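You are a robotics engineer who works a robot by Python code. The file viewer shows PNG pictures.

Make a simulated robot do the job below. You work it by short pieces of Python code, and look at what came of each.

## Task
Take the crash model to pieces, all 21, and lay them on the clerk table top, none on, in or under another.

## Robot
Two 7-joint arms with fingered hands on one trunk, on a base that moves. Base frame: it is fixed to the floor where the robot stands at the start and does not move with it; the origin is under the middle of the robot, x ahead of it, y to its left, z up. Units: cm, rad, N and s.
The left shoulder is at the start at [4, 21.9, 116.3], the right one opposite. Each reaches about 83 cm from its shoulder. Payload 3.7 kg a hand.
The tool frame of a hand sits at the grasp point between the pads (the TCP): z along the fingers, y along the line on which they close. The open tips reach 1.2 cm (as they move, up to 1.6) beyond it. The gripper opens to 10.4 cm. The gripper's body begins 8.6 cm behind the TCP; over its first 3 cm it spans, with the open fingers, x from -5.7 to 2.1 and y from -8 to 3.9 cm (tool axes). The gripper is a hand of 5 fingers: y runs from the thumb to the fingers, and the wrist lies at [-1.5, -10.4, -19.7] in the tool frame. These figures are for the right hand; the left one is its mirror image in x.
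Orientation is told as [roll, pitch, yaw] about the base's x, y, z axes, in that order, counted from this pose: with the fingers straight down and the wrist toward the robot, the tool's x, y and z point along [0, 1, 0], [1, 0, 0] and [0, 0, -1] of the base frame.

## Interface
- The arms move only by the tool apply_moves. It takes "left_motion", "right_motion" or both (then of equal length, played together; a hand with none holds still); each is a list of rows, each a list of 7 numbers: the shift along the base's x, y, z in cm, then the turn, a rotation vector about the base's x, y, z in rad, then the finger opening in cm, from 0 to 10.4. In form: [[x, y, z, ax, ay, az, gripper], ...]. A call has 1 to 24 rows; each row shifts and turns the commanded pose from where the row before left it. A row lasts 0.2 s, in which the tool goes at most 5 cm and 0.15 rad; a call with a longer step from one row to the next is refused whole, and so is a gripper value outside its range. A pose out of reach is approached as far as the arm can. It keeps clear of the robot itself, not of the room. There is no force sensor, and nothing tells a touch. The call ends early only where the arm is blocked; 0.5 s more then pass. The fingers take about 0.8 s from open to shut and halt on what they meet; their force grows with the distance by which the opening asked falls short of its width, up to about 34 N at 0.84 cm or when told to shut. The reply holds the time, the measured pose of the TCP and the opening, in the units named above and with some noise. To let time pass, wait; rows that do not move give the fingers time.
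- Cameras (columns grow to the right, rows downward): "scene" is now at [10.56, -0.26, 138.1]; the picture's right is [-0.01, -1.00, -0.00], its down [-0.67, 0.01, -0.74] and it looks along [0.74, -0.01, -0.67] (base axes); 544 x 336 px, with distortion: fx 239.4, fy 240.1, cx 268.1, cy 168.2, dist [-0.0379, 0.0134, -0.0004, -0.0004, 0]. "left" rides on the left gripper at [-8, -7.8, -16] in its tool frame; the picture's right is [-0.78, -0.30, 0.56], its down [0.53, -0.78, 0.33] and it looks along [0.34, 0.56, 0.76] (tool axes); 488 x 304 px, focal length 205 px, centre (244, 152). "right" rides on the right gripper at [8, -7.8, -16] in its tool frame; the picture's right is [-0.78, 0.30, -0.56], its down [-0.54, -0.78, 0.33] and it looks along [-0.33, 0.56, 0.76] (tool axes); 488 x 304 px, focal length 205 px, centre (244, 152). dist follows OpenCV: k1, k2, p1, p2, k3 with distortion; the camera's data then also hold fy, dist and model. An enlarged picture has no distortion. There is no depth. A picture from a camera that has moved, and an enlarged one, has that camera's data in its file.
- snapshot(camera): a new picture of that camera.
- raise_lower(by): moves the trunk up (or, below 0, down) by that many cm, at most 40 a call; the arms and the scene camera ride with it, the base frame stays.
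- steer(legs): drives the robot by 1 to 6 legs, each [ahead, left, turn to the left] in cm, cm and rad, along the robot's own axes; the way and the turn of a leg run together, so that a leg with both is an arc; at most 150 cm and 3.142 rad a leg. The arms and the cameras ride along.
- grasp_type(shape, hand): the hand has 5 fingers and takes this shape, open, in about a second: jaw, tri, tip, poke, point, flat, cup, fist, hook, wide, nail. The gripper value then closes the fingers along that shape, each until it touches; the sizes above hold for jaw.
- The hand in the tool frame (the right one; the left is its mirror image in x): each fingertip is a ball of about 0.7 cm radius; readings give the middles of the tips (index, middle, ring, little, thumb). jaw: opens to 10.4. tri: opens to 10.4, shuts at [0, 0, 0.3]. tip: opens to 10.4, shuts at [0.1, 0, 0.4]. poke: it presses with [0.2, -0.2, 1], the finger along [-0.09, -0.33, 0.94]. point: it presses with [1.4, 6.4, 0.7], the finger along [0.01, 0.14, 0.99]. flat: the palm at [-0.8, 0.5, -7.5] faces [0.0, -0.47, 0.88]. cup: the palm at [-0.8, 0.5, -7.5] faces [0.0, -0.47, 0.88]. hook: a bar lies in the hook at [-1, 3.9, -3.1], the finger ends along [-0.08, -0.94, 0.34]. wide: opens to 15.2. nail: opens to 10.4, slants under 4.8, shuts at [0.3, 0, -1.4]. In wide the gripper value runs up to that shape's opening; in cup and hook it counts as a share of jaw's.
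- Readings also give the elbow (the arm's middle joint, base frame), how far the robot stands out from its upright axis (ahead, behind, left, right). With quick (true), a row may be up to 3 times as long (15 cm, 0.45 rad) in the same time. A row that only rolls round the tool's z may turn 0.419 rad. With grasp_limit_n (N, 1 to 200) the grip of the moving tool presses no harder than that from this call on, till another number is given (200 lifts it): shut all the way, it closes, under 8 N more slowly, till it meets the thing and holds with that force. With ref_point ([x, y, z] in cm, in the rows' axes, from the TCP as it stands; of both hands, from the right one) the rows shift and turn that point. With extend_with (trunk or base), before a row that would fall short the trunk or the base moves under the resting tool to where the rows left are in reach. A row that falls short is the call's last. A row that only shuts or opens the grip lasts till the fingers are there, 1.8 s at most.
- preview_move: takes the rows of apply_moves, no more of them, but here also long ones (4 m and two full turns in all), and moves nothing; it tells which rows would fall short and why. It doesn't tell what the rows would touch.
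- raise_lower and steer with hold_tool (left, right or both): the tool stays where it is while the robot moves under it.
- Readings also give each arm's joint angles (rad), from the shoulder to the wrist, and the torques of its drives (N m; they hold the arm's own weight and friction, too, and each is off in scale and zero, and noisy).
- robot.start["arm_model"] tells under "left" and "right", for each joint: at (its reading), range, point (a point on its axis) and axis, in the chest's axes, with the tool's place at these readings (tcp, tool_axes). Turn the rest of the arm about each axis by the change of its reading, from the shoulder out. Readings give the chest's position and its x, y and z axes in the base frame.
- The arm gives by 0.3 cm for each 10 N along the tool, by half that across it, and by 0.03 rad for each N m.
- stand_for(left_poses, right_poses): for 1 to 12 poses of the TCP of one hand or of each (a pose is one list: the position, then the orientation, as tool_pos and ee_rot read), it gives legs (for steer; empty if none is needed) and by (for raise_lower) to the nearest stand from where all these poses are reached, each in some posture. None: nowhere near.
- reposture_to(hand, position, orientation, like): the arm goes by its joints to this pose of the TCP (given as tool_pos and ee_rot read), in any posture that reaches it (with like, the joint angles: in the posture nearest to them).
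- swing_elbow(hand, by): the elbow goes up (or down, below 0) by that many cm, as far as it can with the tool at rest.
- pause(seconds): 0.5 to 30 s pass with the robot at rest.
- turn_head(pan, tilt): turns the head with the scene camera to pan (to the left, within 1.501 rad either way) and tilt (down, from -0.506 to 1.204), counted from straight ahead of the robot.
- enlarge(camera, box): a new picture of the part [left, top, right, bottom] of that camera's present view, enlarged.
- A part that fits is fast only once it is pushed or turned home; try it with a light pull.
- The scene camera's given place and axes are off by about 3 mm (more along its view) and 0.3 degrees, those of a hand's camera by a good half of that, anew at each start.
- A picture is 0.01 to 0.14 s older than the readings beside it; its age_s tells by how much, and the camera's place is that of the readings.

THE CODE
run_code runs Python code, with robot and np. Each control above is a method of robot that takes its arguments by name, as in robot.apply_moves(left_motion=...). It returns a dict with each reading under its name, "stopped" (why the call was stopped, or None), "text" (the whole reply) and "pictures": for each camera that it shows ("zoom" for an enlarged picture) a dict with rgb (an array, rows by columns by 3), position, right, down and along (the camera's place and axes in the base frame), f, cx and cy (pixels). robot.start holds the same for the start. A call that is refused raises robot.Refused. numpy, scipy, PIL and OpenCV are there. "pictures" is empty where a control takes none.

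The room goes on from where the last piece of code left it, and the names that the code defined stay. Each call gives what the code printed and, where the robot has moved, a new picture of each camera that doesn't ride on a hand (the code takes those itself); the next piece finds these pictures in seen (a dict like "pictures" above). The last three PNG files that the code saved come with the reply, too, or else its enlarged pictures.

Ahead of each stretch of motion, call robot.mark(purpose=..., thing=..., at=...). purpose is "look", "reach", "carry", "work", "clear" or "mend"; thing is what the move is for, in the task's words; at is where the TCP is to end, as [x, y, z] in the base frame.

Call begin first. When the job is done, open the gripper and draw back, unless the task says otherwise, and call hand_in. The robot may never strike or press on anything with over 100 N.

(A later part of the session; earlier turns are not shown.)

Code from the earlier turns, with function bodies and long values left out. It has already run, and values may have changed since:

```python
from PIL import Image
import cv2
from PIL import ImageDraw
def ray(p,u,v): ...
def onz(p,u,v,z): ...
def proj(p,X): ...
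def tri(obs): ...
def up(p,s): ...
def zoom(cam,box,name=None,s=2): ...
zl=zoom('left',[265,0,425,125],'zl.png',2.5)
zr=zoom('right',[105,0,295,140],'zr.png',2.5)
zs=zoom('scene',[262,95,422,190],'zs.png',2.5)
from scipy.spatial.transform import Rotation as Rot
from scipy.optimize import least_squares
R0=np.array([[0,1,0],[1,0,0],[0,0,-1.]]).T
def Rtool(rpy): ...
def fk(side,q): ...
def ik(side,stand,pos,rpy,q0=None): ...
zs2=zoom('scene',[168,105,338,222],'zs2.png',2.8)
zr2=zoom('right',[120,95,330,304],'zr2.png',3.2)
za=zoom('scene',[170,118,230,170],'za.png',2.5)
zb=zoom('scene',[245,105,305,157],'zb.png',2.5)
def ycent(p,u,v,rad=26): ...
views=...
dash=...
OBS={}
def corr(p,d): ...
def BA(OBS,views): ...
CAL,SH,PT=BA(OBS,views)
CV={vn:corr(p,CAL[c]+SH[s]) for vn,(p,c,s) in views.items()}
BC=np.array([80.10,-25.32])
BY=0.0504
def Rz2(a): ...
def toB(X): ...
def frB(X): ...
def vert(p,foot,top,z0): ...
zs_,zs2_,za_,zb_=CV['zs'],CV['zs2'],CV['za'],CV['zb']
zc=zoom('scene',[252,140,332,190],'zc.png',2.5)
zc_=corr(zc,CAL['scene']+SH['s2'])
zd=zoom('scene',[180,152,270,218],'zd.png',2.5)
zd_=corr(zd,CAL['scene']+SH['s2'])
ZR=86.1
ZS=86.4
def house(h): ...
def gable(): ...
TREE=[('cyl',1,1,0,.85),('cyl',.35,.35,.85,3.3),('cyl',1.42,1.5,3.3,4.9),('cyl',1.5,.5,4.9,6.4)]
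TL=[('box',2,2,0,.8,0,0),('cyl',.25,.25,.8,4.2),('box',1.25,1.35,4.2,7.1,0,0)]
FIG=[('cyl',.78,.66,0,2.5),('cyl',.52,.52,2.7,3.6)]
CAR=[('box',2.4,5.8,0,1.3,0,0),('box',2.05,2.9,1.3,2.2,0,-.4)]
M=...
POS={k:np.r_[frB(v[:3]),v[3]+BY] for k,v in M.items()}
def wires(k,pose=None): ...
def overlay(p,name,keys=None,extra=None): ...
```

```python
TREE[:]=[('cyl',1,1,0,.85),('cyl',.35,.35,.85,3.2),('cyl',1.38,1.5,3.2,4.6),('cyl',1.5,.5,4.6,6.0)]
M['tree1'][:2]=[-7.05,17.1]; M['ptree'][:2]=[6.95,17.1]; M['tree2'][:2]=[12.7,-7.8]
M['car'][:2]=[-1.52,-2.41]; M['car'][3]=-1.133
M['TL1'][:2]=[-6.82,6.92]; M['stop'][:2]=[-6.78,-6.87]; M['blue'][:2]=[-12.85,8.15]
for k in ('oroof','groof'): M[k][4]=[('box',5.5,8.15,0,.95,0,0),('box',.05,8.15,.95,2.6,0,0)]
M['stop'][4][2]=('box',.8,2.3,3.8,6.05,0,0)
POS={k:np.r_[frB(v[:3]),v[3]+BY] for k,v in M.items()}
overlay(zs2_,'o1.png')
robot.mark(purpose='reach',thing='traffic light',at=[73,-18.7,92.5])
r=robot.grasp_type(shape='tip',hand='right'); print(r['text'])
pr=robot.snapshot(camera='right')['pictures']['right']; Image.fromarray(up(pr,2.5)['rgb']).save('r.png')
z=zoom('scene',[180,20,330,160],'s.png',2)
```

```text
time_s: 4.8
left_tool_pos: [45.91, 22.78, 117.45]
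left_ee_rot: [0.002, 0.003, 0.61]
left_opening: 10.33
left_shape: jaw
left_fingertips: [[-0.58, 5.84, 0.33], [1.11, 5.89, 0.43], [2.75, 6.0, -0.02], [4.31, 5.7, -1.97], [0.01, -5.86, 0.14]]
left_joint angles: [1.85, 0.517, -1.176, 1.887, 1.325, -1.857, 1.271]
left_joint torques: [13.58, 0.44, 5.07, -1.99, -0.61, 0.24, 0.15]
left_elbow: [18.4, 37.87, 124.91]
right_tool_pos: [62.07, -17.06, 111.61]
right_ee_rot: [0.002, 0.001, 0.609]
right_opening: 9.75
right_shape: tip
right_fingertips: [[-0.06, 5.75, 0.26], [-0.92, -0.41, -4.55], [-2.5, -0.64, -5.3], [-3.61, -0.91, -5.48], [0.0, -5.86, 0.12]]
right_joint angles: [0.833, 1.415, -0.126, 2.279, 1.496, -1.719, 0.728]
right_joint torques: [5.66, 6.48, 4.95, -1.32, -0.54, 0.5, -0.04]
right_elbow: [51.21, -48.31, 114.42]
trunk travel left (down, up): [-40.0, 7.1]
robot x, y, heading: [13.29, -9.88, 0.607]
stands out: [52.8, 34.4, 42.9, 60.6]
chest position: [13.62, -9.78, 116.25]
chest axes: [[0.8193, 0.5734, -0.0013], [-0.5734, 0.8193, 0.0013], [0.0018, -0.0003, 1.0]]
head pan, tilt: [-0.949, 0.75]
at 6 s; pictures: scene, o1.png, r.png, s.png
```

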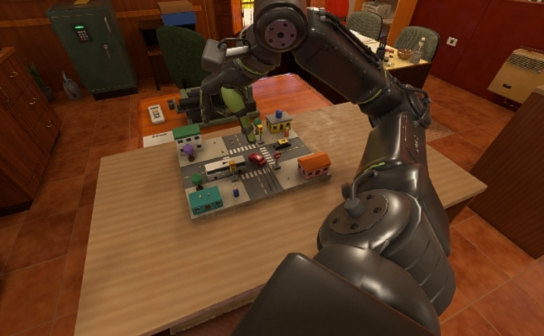

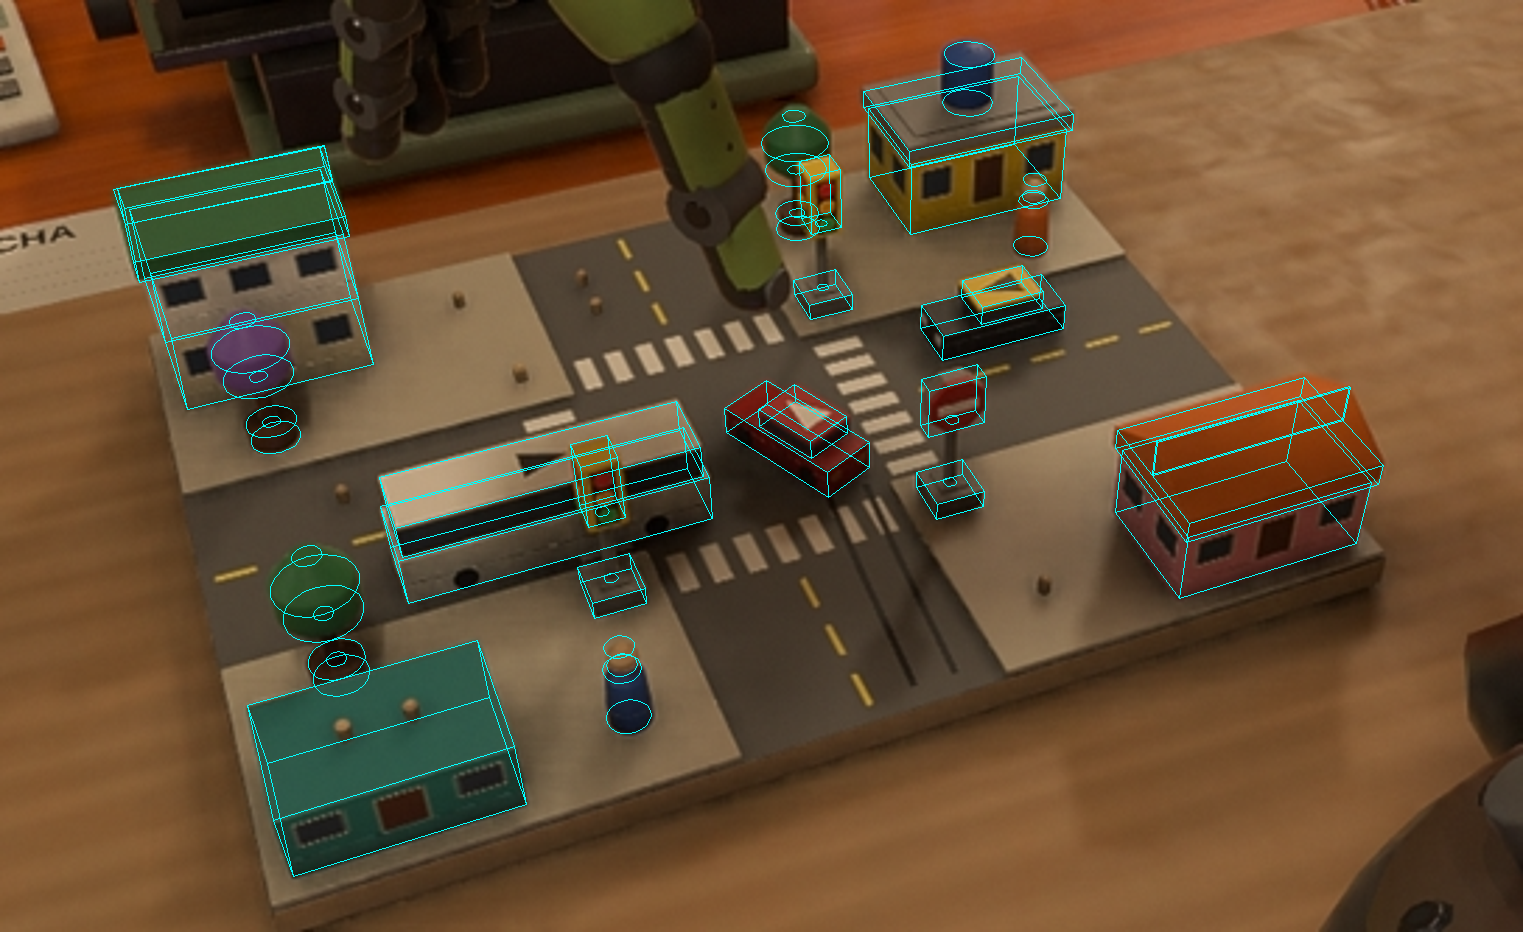

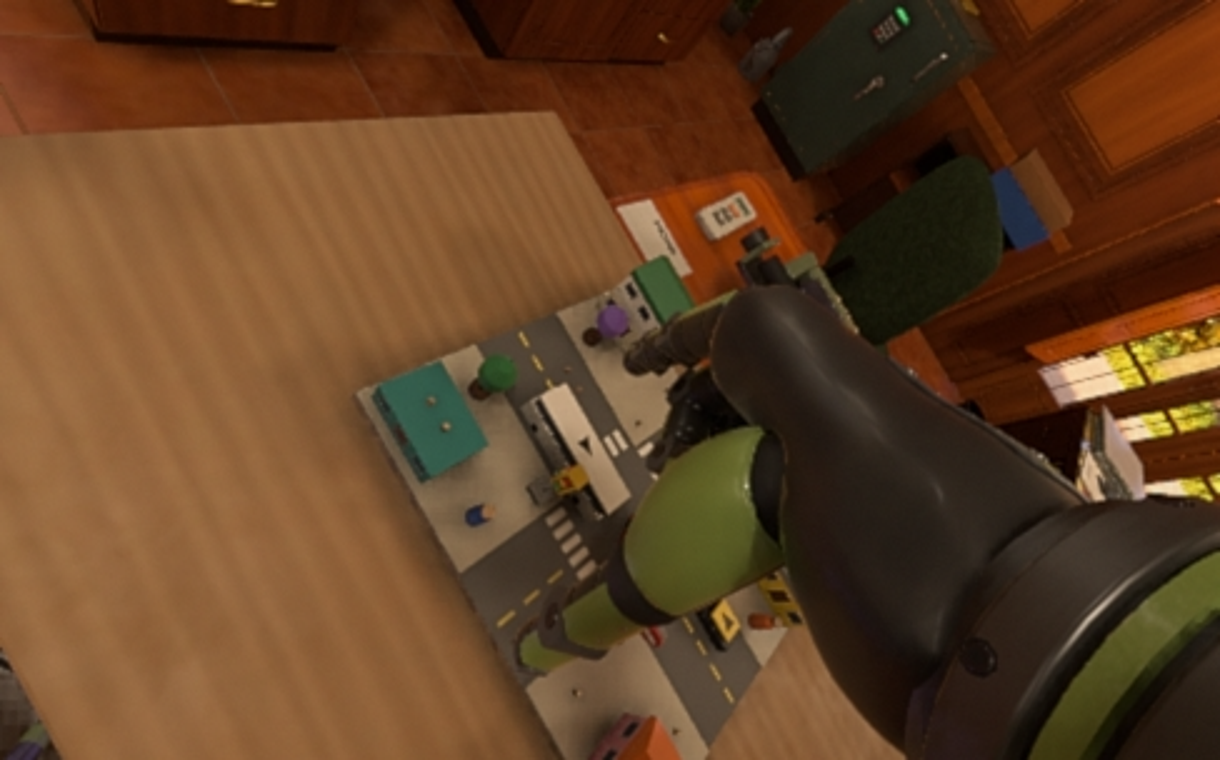

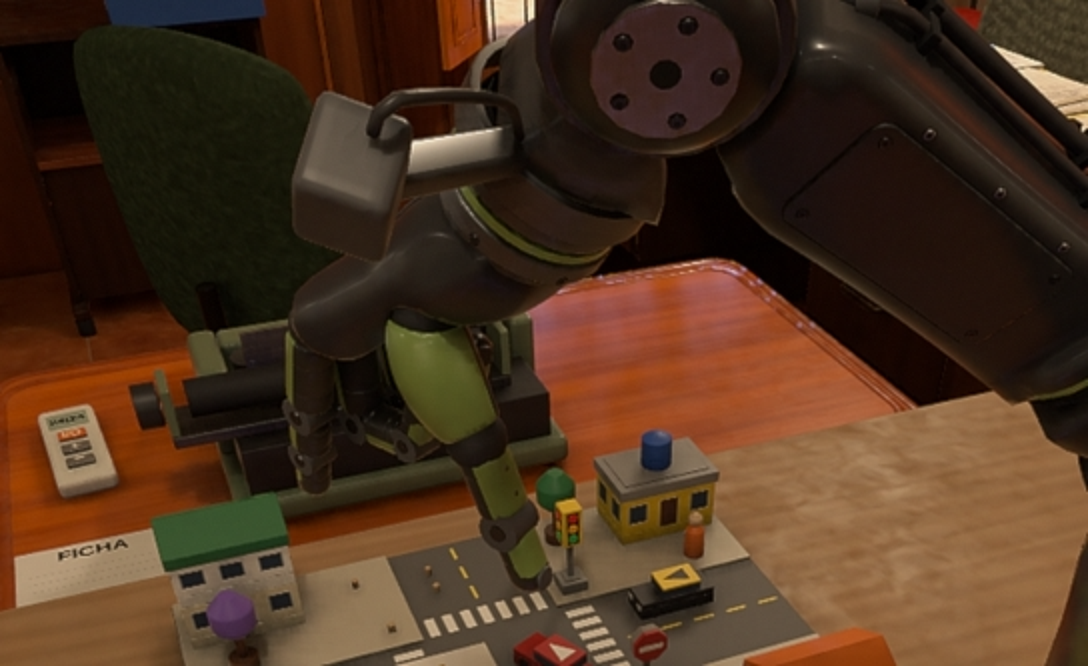

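```python
from scipy.spatial.transform import Slerp
ST={'r':r}
def cur(side='right'):
    r=ST['r']; return np.array(r[side+'_tool_pos'],float),Rot.from_euler('xyz',r[side+'_ee_rot']),r[side+'_opening']
def RZ(y,p=0,rl=0): return Rot.from_euler('xyz',[rl,p,y])
def curve(P,rad):
    P=[np.array(p,float) for p in P]; out=[P[0]]
    for i in range(1,len(P)-1):
        a,b,c=P[i-1],P[i],P[i+1]; la,lc=np.linalg.norm(b-a),np.linalg.norm(c-b)
        if la<1e-6 or lc<1e-6: continue
        ri=rad[i-1] if np.ndim(rad) else rad
        s=b+(a-b)/la*min(ri,la*(.9 if i==1 else .5)); e=b+(c-b)/lc*min(ri,lc*(.9 if i==len(P)-2 else .5))
        out+=[(1-t)**2*s+2*t*(1-t)*b+t*t*e for t in np.linspace(0,1,12)]
    out.append(P[-1]); out=np.array(out)
    return out,np.r_[0,np.cumsum(np.linalg.norm(np.diff(out,axis=0),axis=1))]
def plan(wps,R1=None,g=None,g0=None,rad=4,v0=1.5,v1=1.0,vmax=4.6,acc=1.0,a=0,b=0,side='right',start=None):
    """smooth rows through wps; the turn and the opening change between a cm after the start and b cm before the end"""
    p0,Rs,gs=cur(side) if start is None else start
    if g0 is None: g0=ST.get('g'+side,gs)
    if g is None: g=g0
    if R1 is None: R1=Rs
    C,s=curve([p0]+list(wps),rad); Ltot=s[-1]; ang=(R1*Rs.inv()).magnitude()
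    span=max(Ltot-a-b,1e-3); u=np.linspace(0,Ltot,600)
    v=np.minimum(vmax,np.minimum(np.sqrt(v0**2*.5+2*acc*u),np.sqrt(v1**2*.5+2*acc*(Ltot-u))))
    if ang>1e-3: v=np.where((u>a-2)&(u<Ltot-b+2),np.minimum(v,.135*span/ang),v)
    t=np.r_[0,np.cumsum(np.diff(u)/(.5*(v[1:]+v[:-1])))]; n=max(1,int(np.ceil(t[-1])))
    ss=np.interp(np.linspace(0,t[-1],n+1),t,u)
    Pp=np.stack([np.interp(ss,s,C[:,i]) for i in range(3)],1); w=np.clip((ss-a)/span,0,1); w[-1]=1
    rv=(R1*Rs.inv()).as_rotvec()
    return [[*map(float,Pp[i+1]-Pp[i]),*map(float,rv*(w[i+1]-w[i])),float(g0+(g-g0)*w[i+1])] for i in range(n)]
def run(rows,side='right',**kw):
    for i in range(0,len(rows),24):
        r=robot.apply_moves(**{side+'_motion':rows[i:i+24]},**kw); ST['r']=r; ST['g'+side]=rows[i:i+24][-1][6]
        if r['stopped']: print('STOPPED',r['stopped']); break
    print('t',r['time_s'],'tcp',r[side+'_tool_pos'],r[side+'_ee_rot'],'open',r[side+'_opening'],'tips',r[side+'_fingertips'][0],r[side+'_fingertips'][4],'q',r[side+'_joint angles'],'elbow',r[side+'_elbow'])
    extra=[l for l in r['text'].split('\n') if not any(l.startswith(k) for k in ('time_s','left_','right_','trunk travel','robot x','stands out','chest','head pan'))]
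    if extra: print(extra)
    return r
def tipsW(side='right'):
    p,Rr,_=cur(side); return p+np.array(ST['r'][side+'_fingertips'])@(Rr.as_matrix()@R0).T
def zoomat(cam,X,half,name=None,s=2):
    p=robot.snapshot(camera=cam)['pictures'][cam]; u,v=proj(p,X)[0]; h,w=p['rgb'].shape[:2]
    hw=half*p['f']/((np.array(X)-p['position'])@p['along']); hw=max(hw,w/12); hh=hw*h/w
    hw=min(hw,w/2);hh=min(hh,h/2); u=np.clip(u,hw,w-hw); v=np.clip(v,hh,h-hh)
    z=corr(zoom(cam,[u-hw,v-hh,u+hw,v+hh],None,s),CAL[cam])
    if name: Image.fromarray(z['rgb']).save(name)
    return z
def look(k,half=9,keys=None,X=None):
    X=cur()[0]-[0,0,2] if X is None else X
    zh=zoomat('right',X,half); zs_=zoomat('scene',X,half)
    T=list(tipsW()[[0,4]]); keys=[k] if keys is None else keys
    overlay(zh,'h.png',keys,T); overlay(zs_,'s.png',keys,T); return zh,zs_
k='TL1'; G=POS[k][:3]+[0,0,6.2]
robot.mark(purpose='reach',thing='traffic light',at=G.tolist())
rows=plan([G+[0,0,9],G+[0,0,3]],RZ(BY),g=3.6,g0=10.4,rad=5,b=2)
print(len(rows),robot.preview_move(right_motion=rows)['text'][:300])
run(rows)
zh,zq=look(k,keys=['TL1','bus','blue'])
```

```text
8 every row is in reach
right fingertips at the last pose, as now bent (base frame): [[78.6, -18.6, 95.5], [72.4, -19.8, 100.4], [72.2, -21.4, 101.2], [72.1, -22.6, 101.9], [66.8, -19.2, 95.5]]
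t 8.0 tcp [72.84, -18.92, 95.57] [0.0, 0.001, 0.051] open 2.76 tips [0.09, 1.61, 0.38] [0.14, -1.79, 0.15] q [0.457, 1.33, -0.358, 2.119, 0.846, -1.517, 1.145] elbow [51.13, -47.24, 109.79]
["right joints allow a turn about the tool's z of: [1.92, -3.84]"]
at 8 s; pictures: scene, h.png, s.png
```

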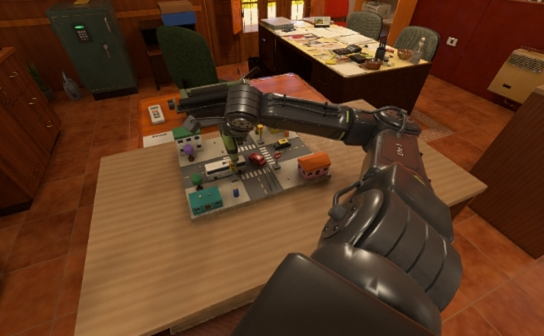

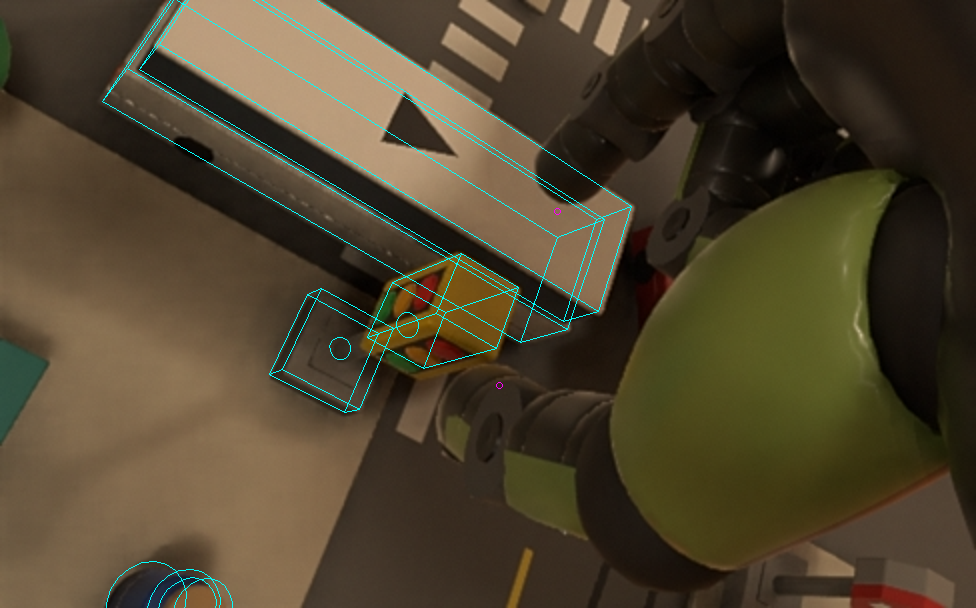

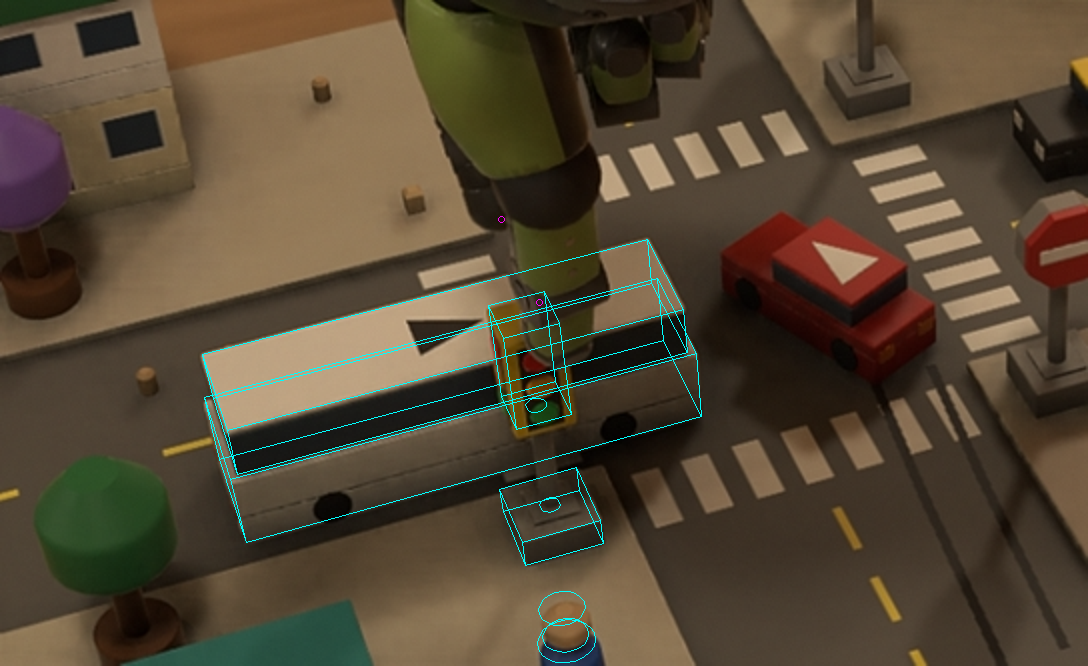

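```python
r=robot.snapshot(camera='right'); print(r['text']); print(G)
```

```text
taken
[ 72.94  -18.752  92.6  ]
at 8 s; pictures: none, as the robot has not moved
```

```python
print(r.keys())
pv=robot.preview_move(right_motion=[[0,0,0,0,0,0,3.6]]); print(pv.keys()); print(pv['text'])
print(tipsW())
zh=zoomat('right',cur()[0],5,'h.png')
```

```text
dict_keys(['stopped', 'text', 'taken', 'pictures'])
dict_keys(['stopped', 'text', 'every row is in reach', 'right fingertips at the last pose, as now bent (base frame)', 'pictures'])
every row is in reach
right fingertips at the last pose, as now bent (base frame): [[75.3, -18.8, 95.2], [72.4, -19.8, 100.4], [72.2, -21.4, 101.2], [72.2, -22.6, 101.9], [70.3, -19.0, 95.4]]
[[ 74.443 -18.748  95.188]
 [ 72.442 -19.852 100.3  ]
 [ 72.263 -21.443 101.161]
 [ 72.29  -22.533 101.901]
 [ 71.045 -18.871  95.422]]
at 8 s; pictures: scene, h.png
```

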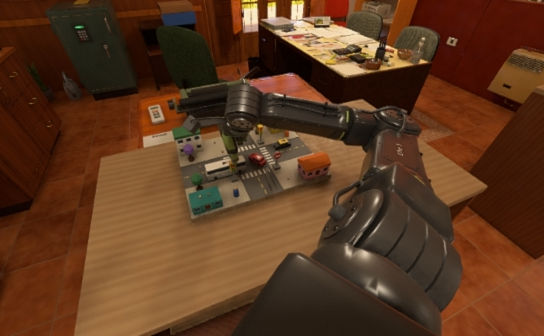

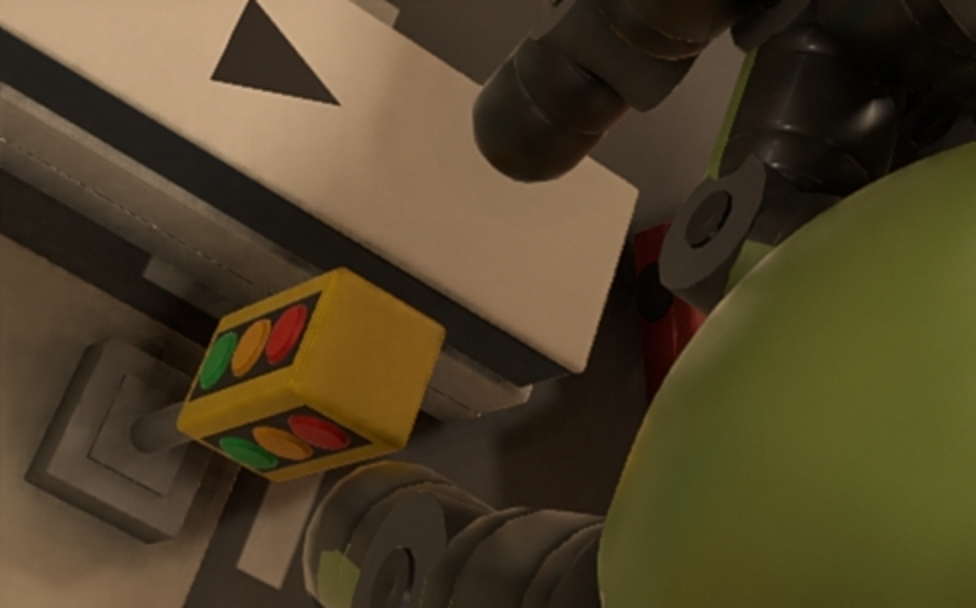

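```python
def tipsNow(side='right'):
    pv=robot.preview_move(**{side+'_motion':[[0,0,0,0,0,0,ST.get('g'+side,5)]]})
    return np.array(pv[side+' fingertips at the last pose, as now bent (base frame)'])
def grip(val=0): return [[0,0,0,0,0,0,val]]
G=np.array([72.9,-18.87,92.55])
run(plan([G],v0=1.2,v1=.7)+grip(0),grasp_limit_n=15)
robot.mark(purpose='work',thing='traffic light',at=(G+[0,0,1.5]).tolist())
run([[0,0,.3,0,0,0,0],[0,0,.5,0,0,0,0],[0,0,.7,0,0,0,0]])
zh,zq=look(k,keys=['TL1','bus','teal'])
```

```text
t 11.7 tcp [72.69, -19.17, 92.65] [-0.002, 0.002, 0.045] open 0.92 tips [0.92, 0.92, 0.35] [0.22, -1.42, 0.38] q [0.38, 1.33, -0.38, 2.119, 0.784, -1.449, 1.187] elbow [50.67, -47.7, 109.56]
["right joints allow a turn about the tool's z of: [1.92, -3.84]"]
t 12.7 tcp [72.86, -18.86, 94.22] [0.001, -0.001, 0.05] open 0.89 tips [0.23, 1.05, 0.41] [0.37, -1.38, 0.3] q [0.421, 1.328, -0.367, 2.119, 0.817, -1.484, 1.162] elbow [51.06, -47.52, 109.41]
["right joints allow a turn about the tool's z of: [1.92, -3.84]"]
at 13 s; pictures: scene, h.png, s.png
```

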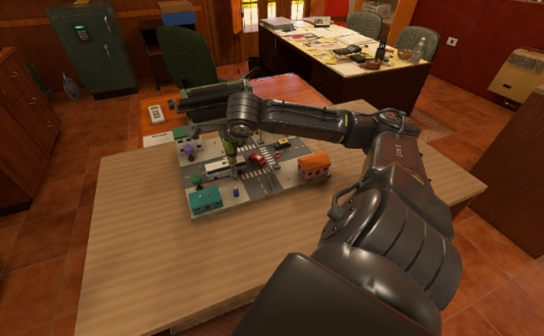

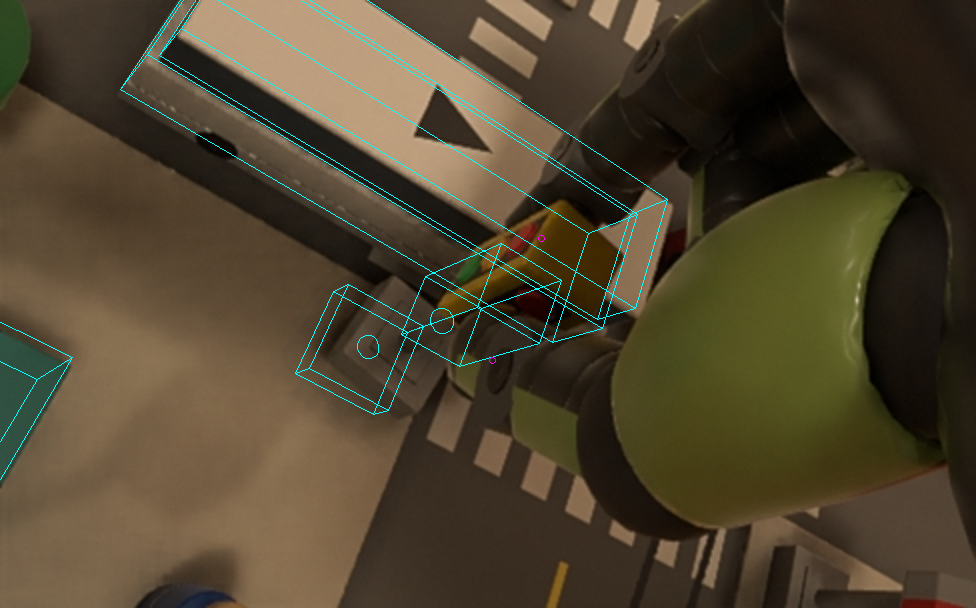

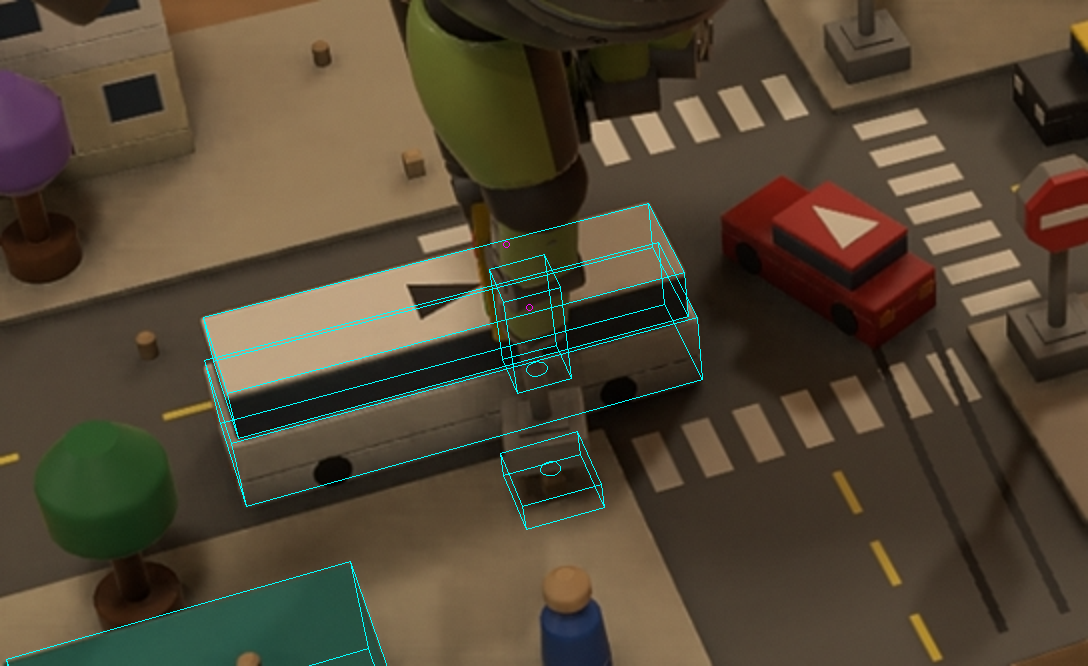

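```python
X=cur()[0]-[0,0,3]
zh=zoomat('right',X,5,'h.png'); zq=zoomat('scene',X,6,'s.png'); print(tipsNow())
```

```text
[[ 73.9 -18.6  93.8]
 [ 72.7 -19.8 100.1]
 [ 72.6 -21.4 100.8]
 [ 72.4 -22.6 101.2]
 [ 71.5 -18.6  93.9]]
at 13 s; pictures: scene, h.png, s.png
```

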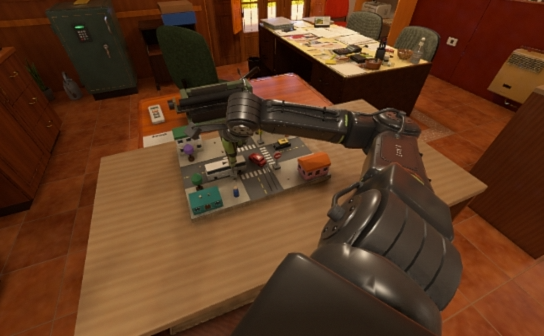

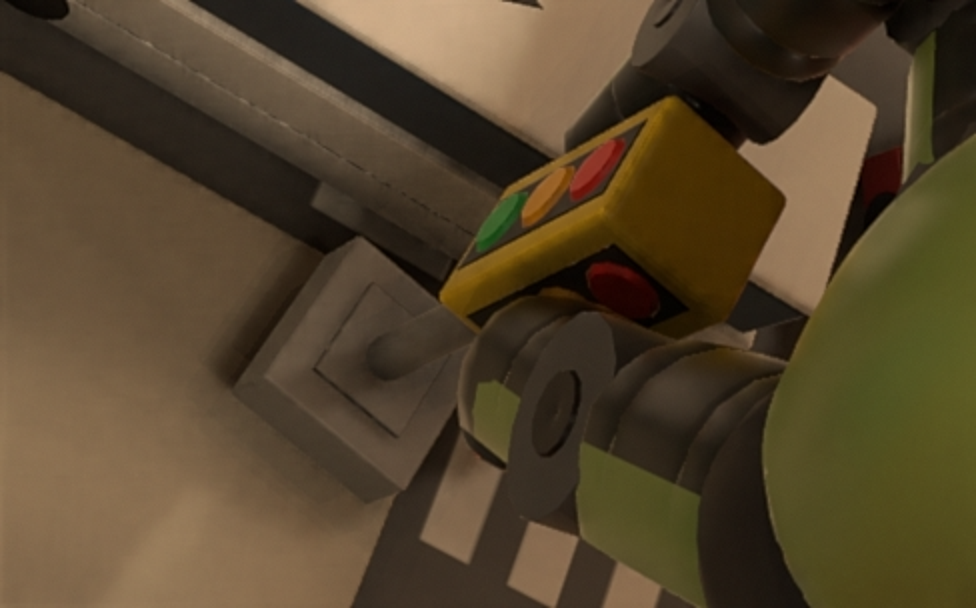

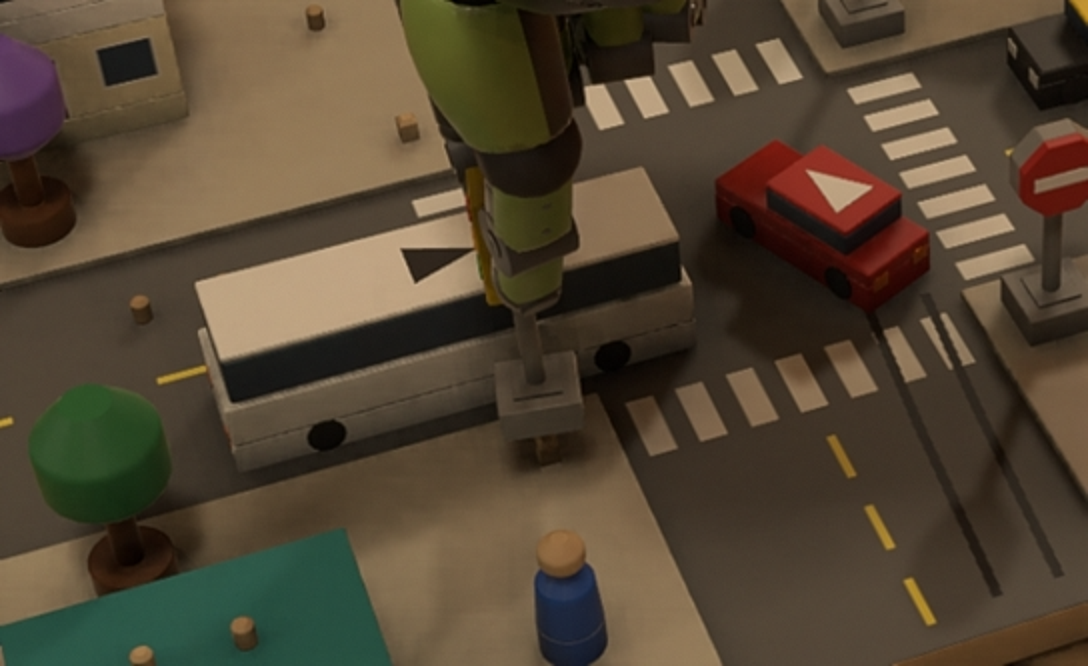

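```python
F,e=tri([(zh,384,357),(zq,535,379)]); print(F,e, F-cur()[0])
for z in (95.0,95.2): print(onz(zh,698,210,z))
print(tri([(zh,247,378),(zq,500,418)]),tri([(zh,399,487),(zq,583,401)]),tri([(zh,360,238),(zq,495,364)]))
print(tipsW()[[0,4]])
```

```text
[ 72.698 -18.696  89.337] [0.04, 0.04] [-0.162  0.164 -4.883]
[ 73.249 -18.786  95.   ]
[ 73.138 -18.686  95.2  ]
(array([ 71.821, -17.555,  89.148]), [0.03, 0.03]) (array([ 71.629, -19.57 ,  89.244]), [0.02, 0.02]) (array([ 73.811, -17.936,  89.072]), [0.03, 0.03])
[[ 73.898 -18.577  93.811]
 [ 71.464 -18.559  93.919]]
at 13 s; pictures: none, as the robot has not moved
```

```python
z1=zoomat('scene',frB([-16,21,85.6]),3,'c1.png'); z2=zoomat('scene',frB([-16,-21,85.6]),3,'c2.png')
pr=corr(up(robot.snapshot(camera='right')['pictures']['right'],2.5),CAL['right']); overlay(pr,'r.png')
```

```text
at 13 s; pictures: c1.png, c2.png, r.png
```

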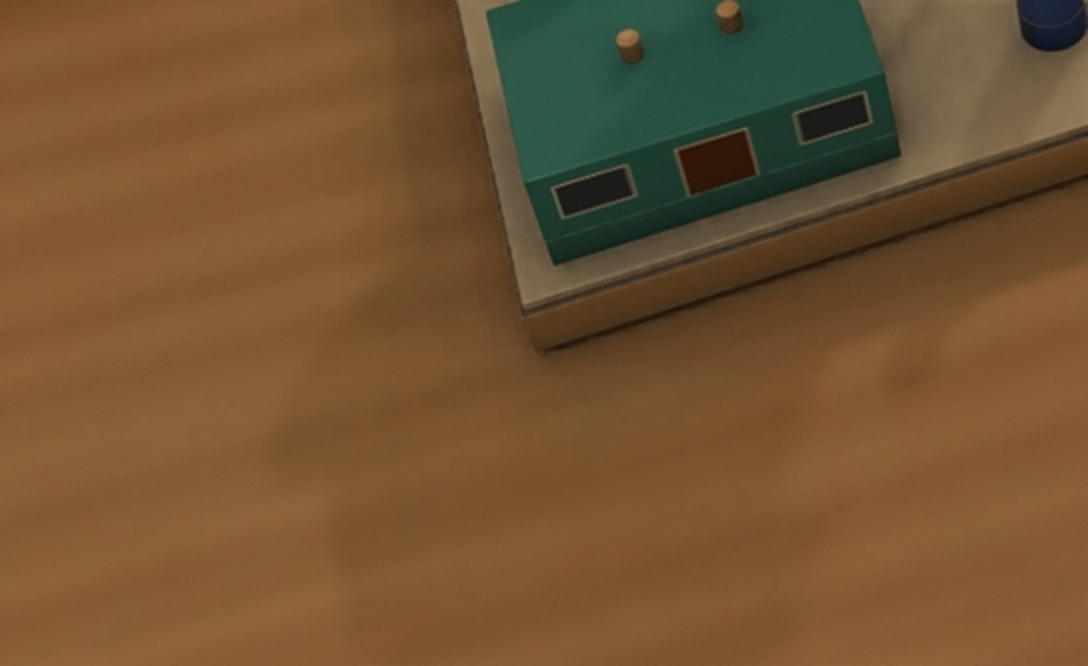

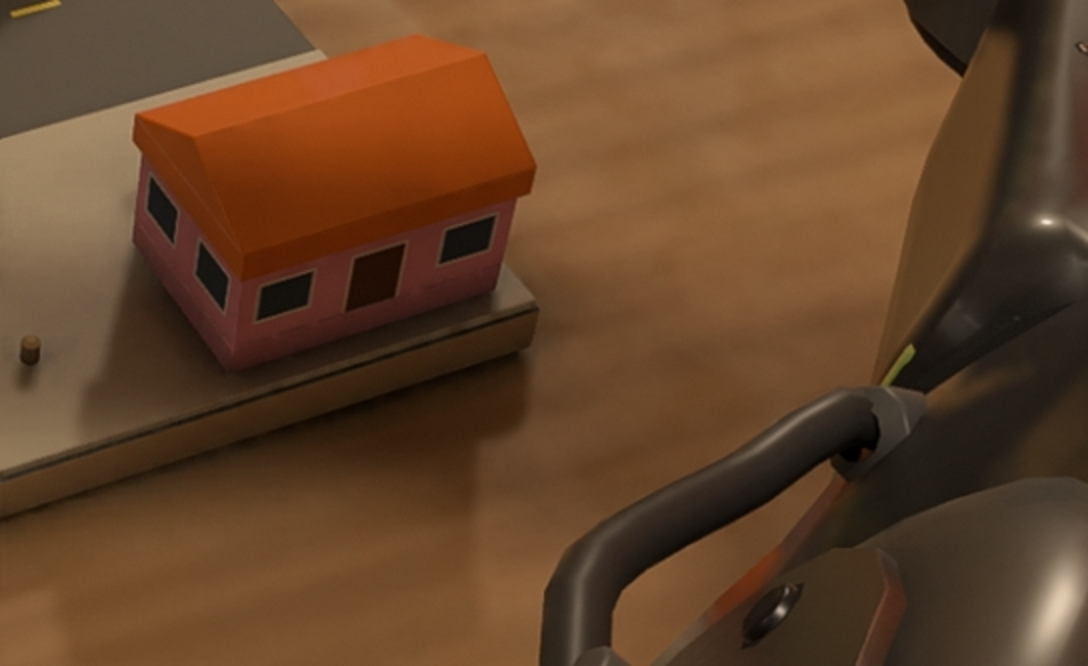

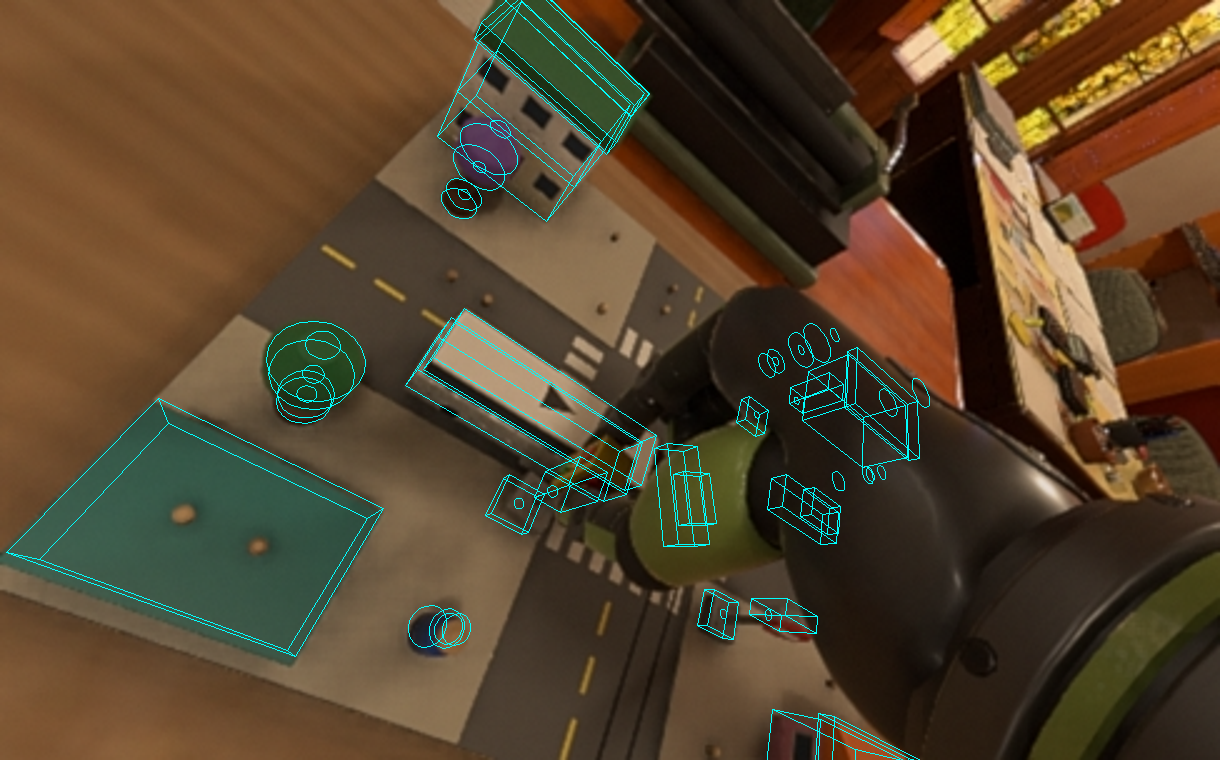

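```python
raw=up(robot.snapshot(camera='right')['pictures']['right'],2.5); views['r3']=(raw,'right','r3')
for n,uv in dict(n1=(569,738),n2=(587,675),n3=(603,617),L1=(338,256),L2=(390,290)).items(): OBS['d_'+n]['r3']=ycent(raw,*uv)
for n,uv in dict(tealBL=(160,399),tealBR=(381,510),tealFR=(293,665),busBL=(465,310),kerbL=(458,741)).items(): OBS[n]['r3']=uv
CAL0,PT0=CAL,PT
CAL,SH,PT=BA(OBS,views); print(CAL)
for n in ['d_n1','d_f3','d_L1','d_R1','tealFR','tealBL','bluehead','busBL','kerbL','kerbR','cornerNL','kerbFR']: print(n,PT[n].round(2),(PT[n]-PT0[n]).round(2))
print(vert(z1,(524,305),(539,351),ZS),vert(z2,(537,301),(530,346),ZS))
```

```text
rms 0.8666143778832919 zroad 86.33065777650035 0.1644599301271195 sd pt [0.419 0.124 0.34 ]
{'scene': array([0.177, 0.475, 0.273, 0.   , 0.002, 0.002]), 'left': array([-0.128,  0.056, -0.329, -0.001,  0.001,  0.002]), 'right': array([-0.063, -0.093,  0.101,  0.002,  0.002, -0.001])}
d_n1 [ 65.34 -25.91  86.33] [-0.2   0.15  0.23]
d_f3 [ 94.33 -24.45  86.33] [-0.34  0.15  0.23]
d_L1 [78.82 -5.45 86.33] [-0.24  0.07  0.23]
d_R1 [ 80.87 -44.85  86.33] [-0.29  0.26  0.23]
tealFR [ 64.08 -13.61  89.46] [-0.21  0.05  0.25]
tealBL [68.96 -5.58 89.33] [ 0.05  0.11 -0.05]
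bluehead [ 66.55 -17.76  89.82] [-0.18  0.1   0.19]
busBL [ 78.16 -11.42  90.03] [-0.24  0.08  0.19]
kerbL [ 63.79 -20.93  86.58] [-0.1   0.08  0.13]
kerbR [ 64.19 -30.98  86.74] [-0.18  0.17  0.21]
cornerNL [62.84 -5.09 86.54] [-0.15  0.06  0.18]
kerbFR [ 85.92 -45.63  86.66] [-0.33  0.27  0.24]
(array([-16.15,  21.05,  86.4 ]), np.float64(84.69)) (array([-16.03, -20.93,  86.4 ]), np.float64(84.79))
at 13 s; pictures: none, as the robot has not moved
```

```python
ZT=85.0; ZR=86.38; ZS=86.63
BC=(PT['d_n1'][:2]+PT['d_f3'][:2])/2+[-0.04,0.02]; d=PT['d_f3']-PT['d_n1']; BY=float(np.arctan2(d[1],d[0])); print(BC,BY)
for k_,v in M.items():
    v[2]+= (0.28 if k_ in('bus','car','taxi') else 0.23); v[0]*=.995; v[1]*=.995
POS={k_:np.r_[frB(v[:3]),v[3]+BY] for k_,v in M.items()}
overlay(corr(raw,CAL['right']),'r.png')
DEST=dict(TL1=(-15,39),tree1=(-7,39),ptree=(1,38.5),blue=(-22,39))
def dest(k): return frB([*DEST[k],ZT])
hang=92.65-ZS+(-0.1)
T=dest('TL1')+[0,0,hang]; p=cur()[0]
robot.mark(purpose='carry',thing='traffic light',at=T.tolist())
rows=plan([[p[0],p[1],102],[T[0],T[1],102],T+[0,0,.15]],RZ(.3),rad=[5,9],v0=2,v1=.5,a=5,b=5)
print(len(rows),robot.preview_move(right_motion=rows)['text'][:100])
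run(rows)
X=cur()[0]-[0,0,4]; zh=zoomat('right',X,5,'h.png'); zq=zoomat('scene',X,6,'s.png')
```

```text
[ 79.795 -25.157] 0.05032638196290665
14 every row is in reach
right fingertips at the last pose, as now bent (base frame): [[63.8, 13.5, 90.
t 16.6 tcp [62.77, 13.16, 91.02] [-0.007, 0.002, 0.301] open 0.85 tips [0.61, 1.09, 0.46] [0.37, -1.38, 0.3] q [1.272, 0.48, -1.361, 1.77, 0.675, -1.66, 1.484] elbow [59.45, -19.97, 108.1]
["right joints allow a turn about the tool's z of: [2.269, -3.142]"]
at 17 s; pictures: scene, r.png, h.png, s.png
```

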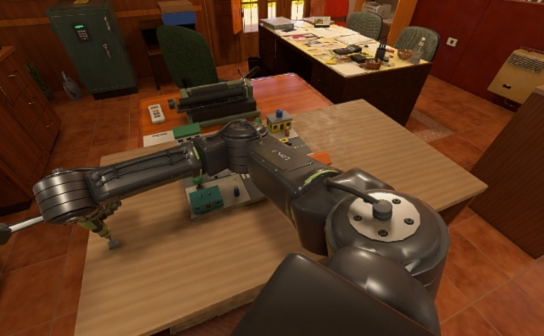

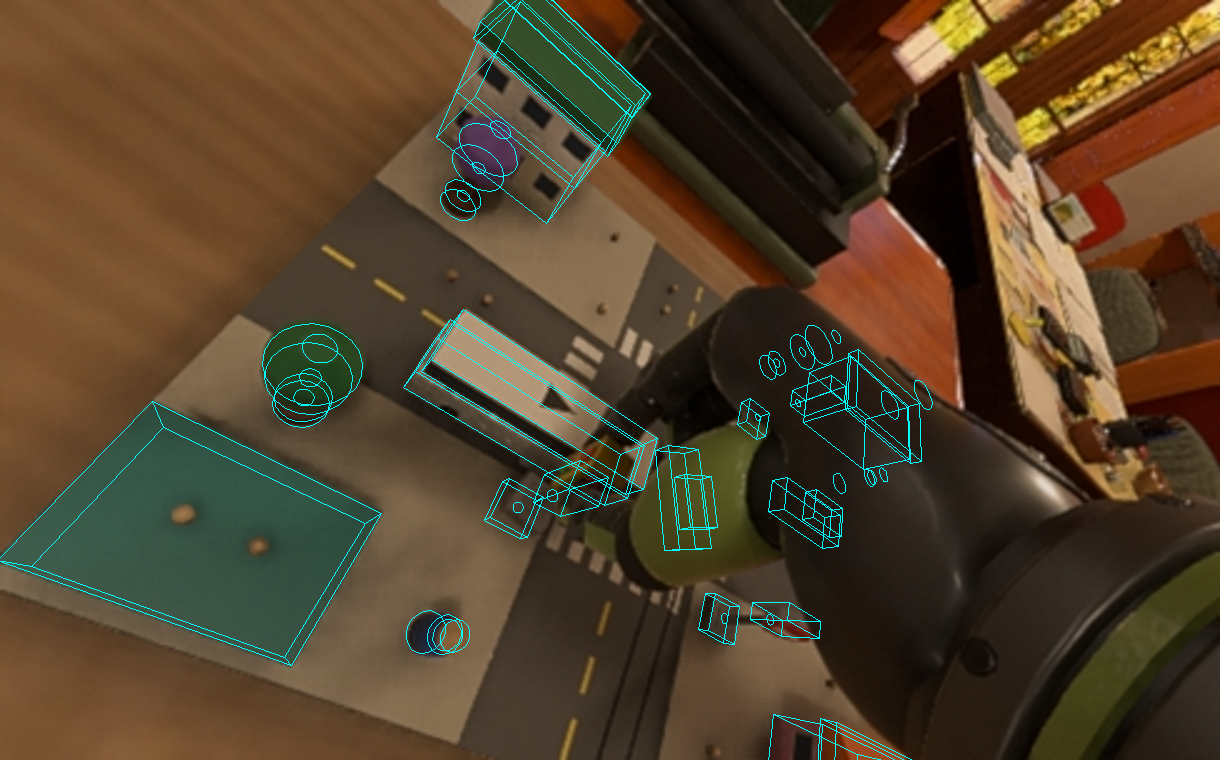

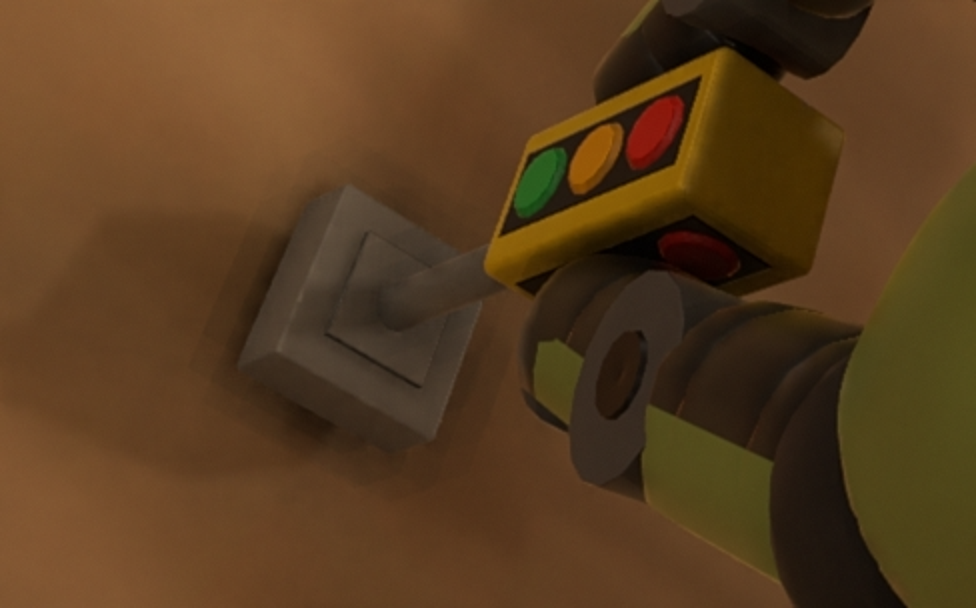

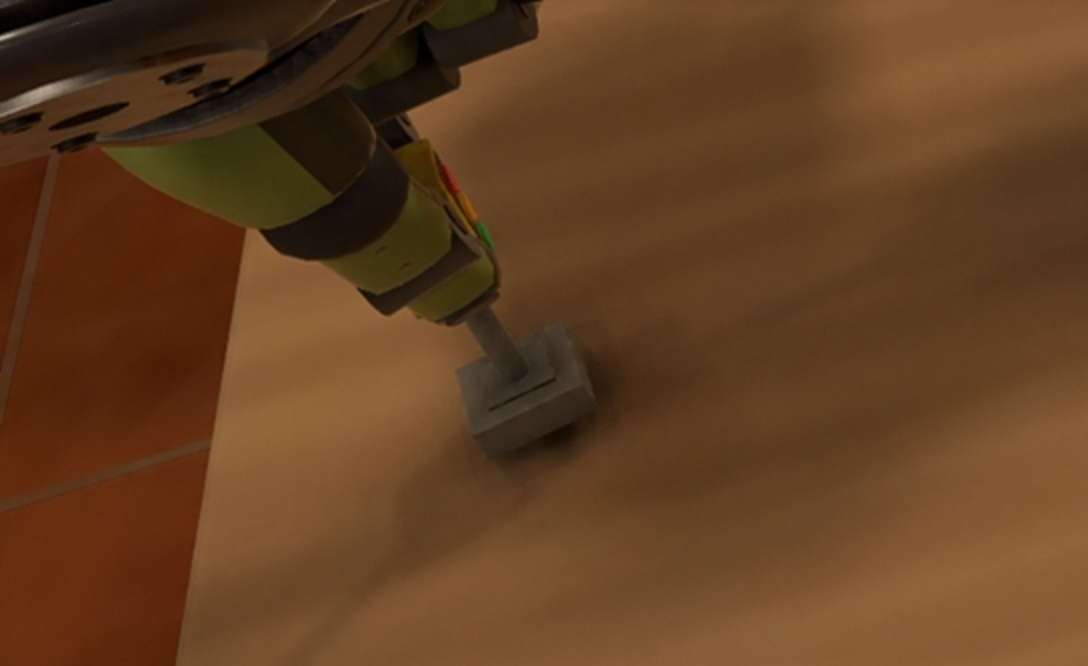

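```python
print(tri([(zh,399,309),(zq,514,372)]))
for o in ([(zh,278,350),(zq,476,434)],[(zh,433,438),(zq,588,388)],[(zh,348,184),(zq,456,370)],[(zh,238,367),(zq,490,458)]): print(tri(o))
print(onz(zh,762,163,92.2),tipsNow()[[0,4]])
```

```text
(array([62.505, 13.798, 85.973]), [0.05, 0.05])
(array([61.357, 14.432, 85.812]), [0.02, 0.02])
(array([61.944, 12.527, 85.574]), [0.07, 0.07])
(array([63.174, 15.052, 85.696]), [0.06, 0.06])
(array([61.228, 14.472, 85.072]), [0.01, 0.01])
[62.999 13.683 92.2  ] [[63.7 13.9 90.5]
 [61.5 12.9 90.7]]
at 17 s; pictures: scene
```

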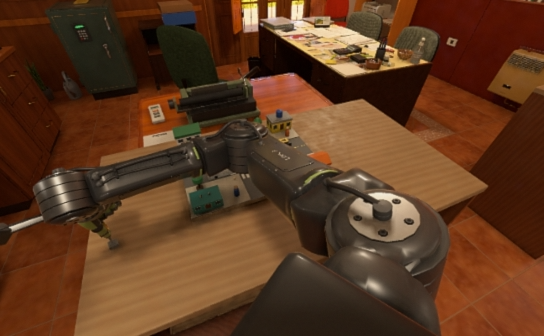

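```python
def toolx(Rr): return (Rr.as_matrix()@R0)[:,0]
def release(g,k=None):
    p=cur()[0]
    robot.mark(purpose='clear',thing=NAME.get(k,'piece'),at=(p+[0,0,4]).tolist())
    run([[0,0,0,0,0,0,g]])
NAME=dict(TL1='near traffic light',TL2='far traffic light',tree1='near green tree',tree2='far green tree',ptree='purple tree',blue='blue figure',orange='orange figure',stop='stop sign',tank='blue water tank',grey='grey roof',yellow='yellow house',pink='pink house',oroof='orange roof',teal='teal house',groof='green roof',white='white storey',beige='beige storey',bus='bus',car='red car',taxi='taxi')
def reach(k,G,Rr,g,pre,H,a=3.5,b=1.5,rad=(4,6)):
    p=cur()[0]; robot.mark(purpose='reach',thing=NAME[k],at=[float(x) for x in G])
    rows=plan([[p[0],p[1],H],[G[0],G[1],H],G+[0,0,pre]],Rr,g=g,rad=list(rad),v0=1.8,v1=1.3,a=a,b=b)
    pv=robot.preview_move(right_motion=rows[:24])
    if 'every row is in reach' not in pv['text']: print(pv['text']); raise RuntimeError('reach')
    return run(rows)
release(3.8,'TL1'); POS['TL1']=np.array([62.3,13.9,ZT,.33])
k='tree1'; Rg=RZ(.8); G=POS[k][:3]+[0,0,4.3]-.1*toolx(Rg)
reach(k,G,Rg,5.2,3.3,98.5)
print(G,tipsNow()[[0,4]])
zh,zq=look(k,7,keys=['tree1','teal','bus'])
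```

```text
t 18.1 tcp [62.77, 13.15, 91.01] [-0.007, 0.002, 0.301] open 3.89 tips [0.11, 2.66, 0.36] [-0.02, -2.72, 0.23] q [1.272, 0.48, -1.361, 1.77, 0.675, -1.66, 1.484] elbow [59.45, -19.97, 108.1]
["right joints allow a turn about the tool's z of: [2.269, -3.142]"]
t 21.2 tcp [71.95, -8.68, 94.15] [0.007, 0.002, 0.797] open 5.05 tips [-0.01, 3.3, 0.45] [0.0, -3.29, 0.28] q [1.119, 1.29, -1.122, 1.957, 1.162, -1.051, 0.524] elbow [54.68, -43.97, 112.82]
["right joints allow a turn about the tool's z of: [2.618, -3.142]"]
[72.005 -8.587 90.93 ] [[ 74.3  -6.3  93.9]
 [ 69.7 -11.2  94. ]]
at 21 s; pictures: scene, h.png, s.png
```

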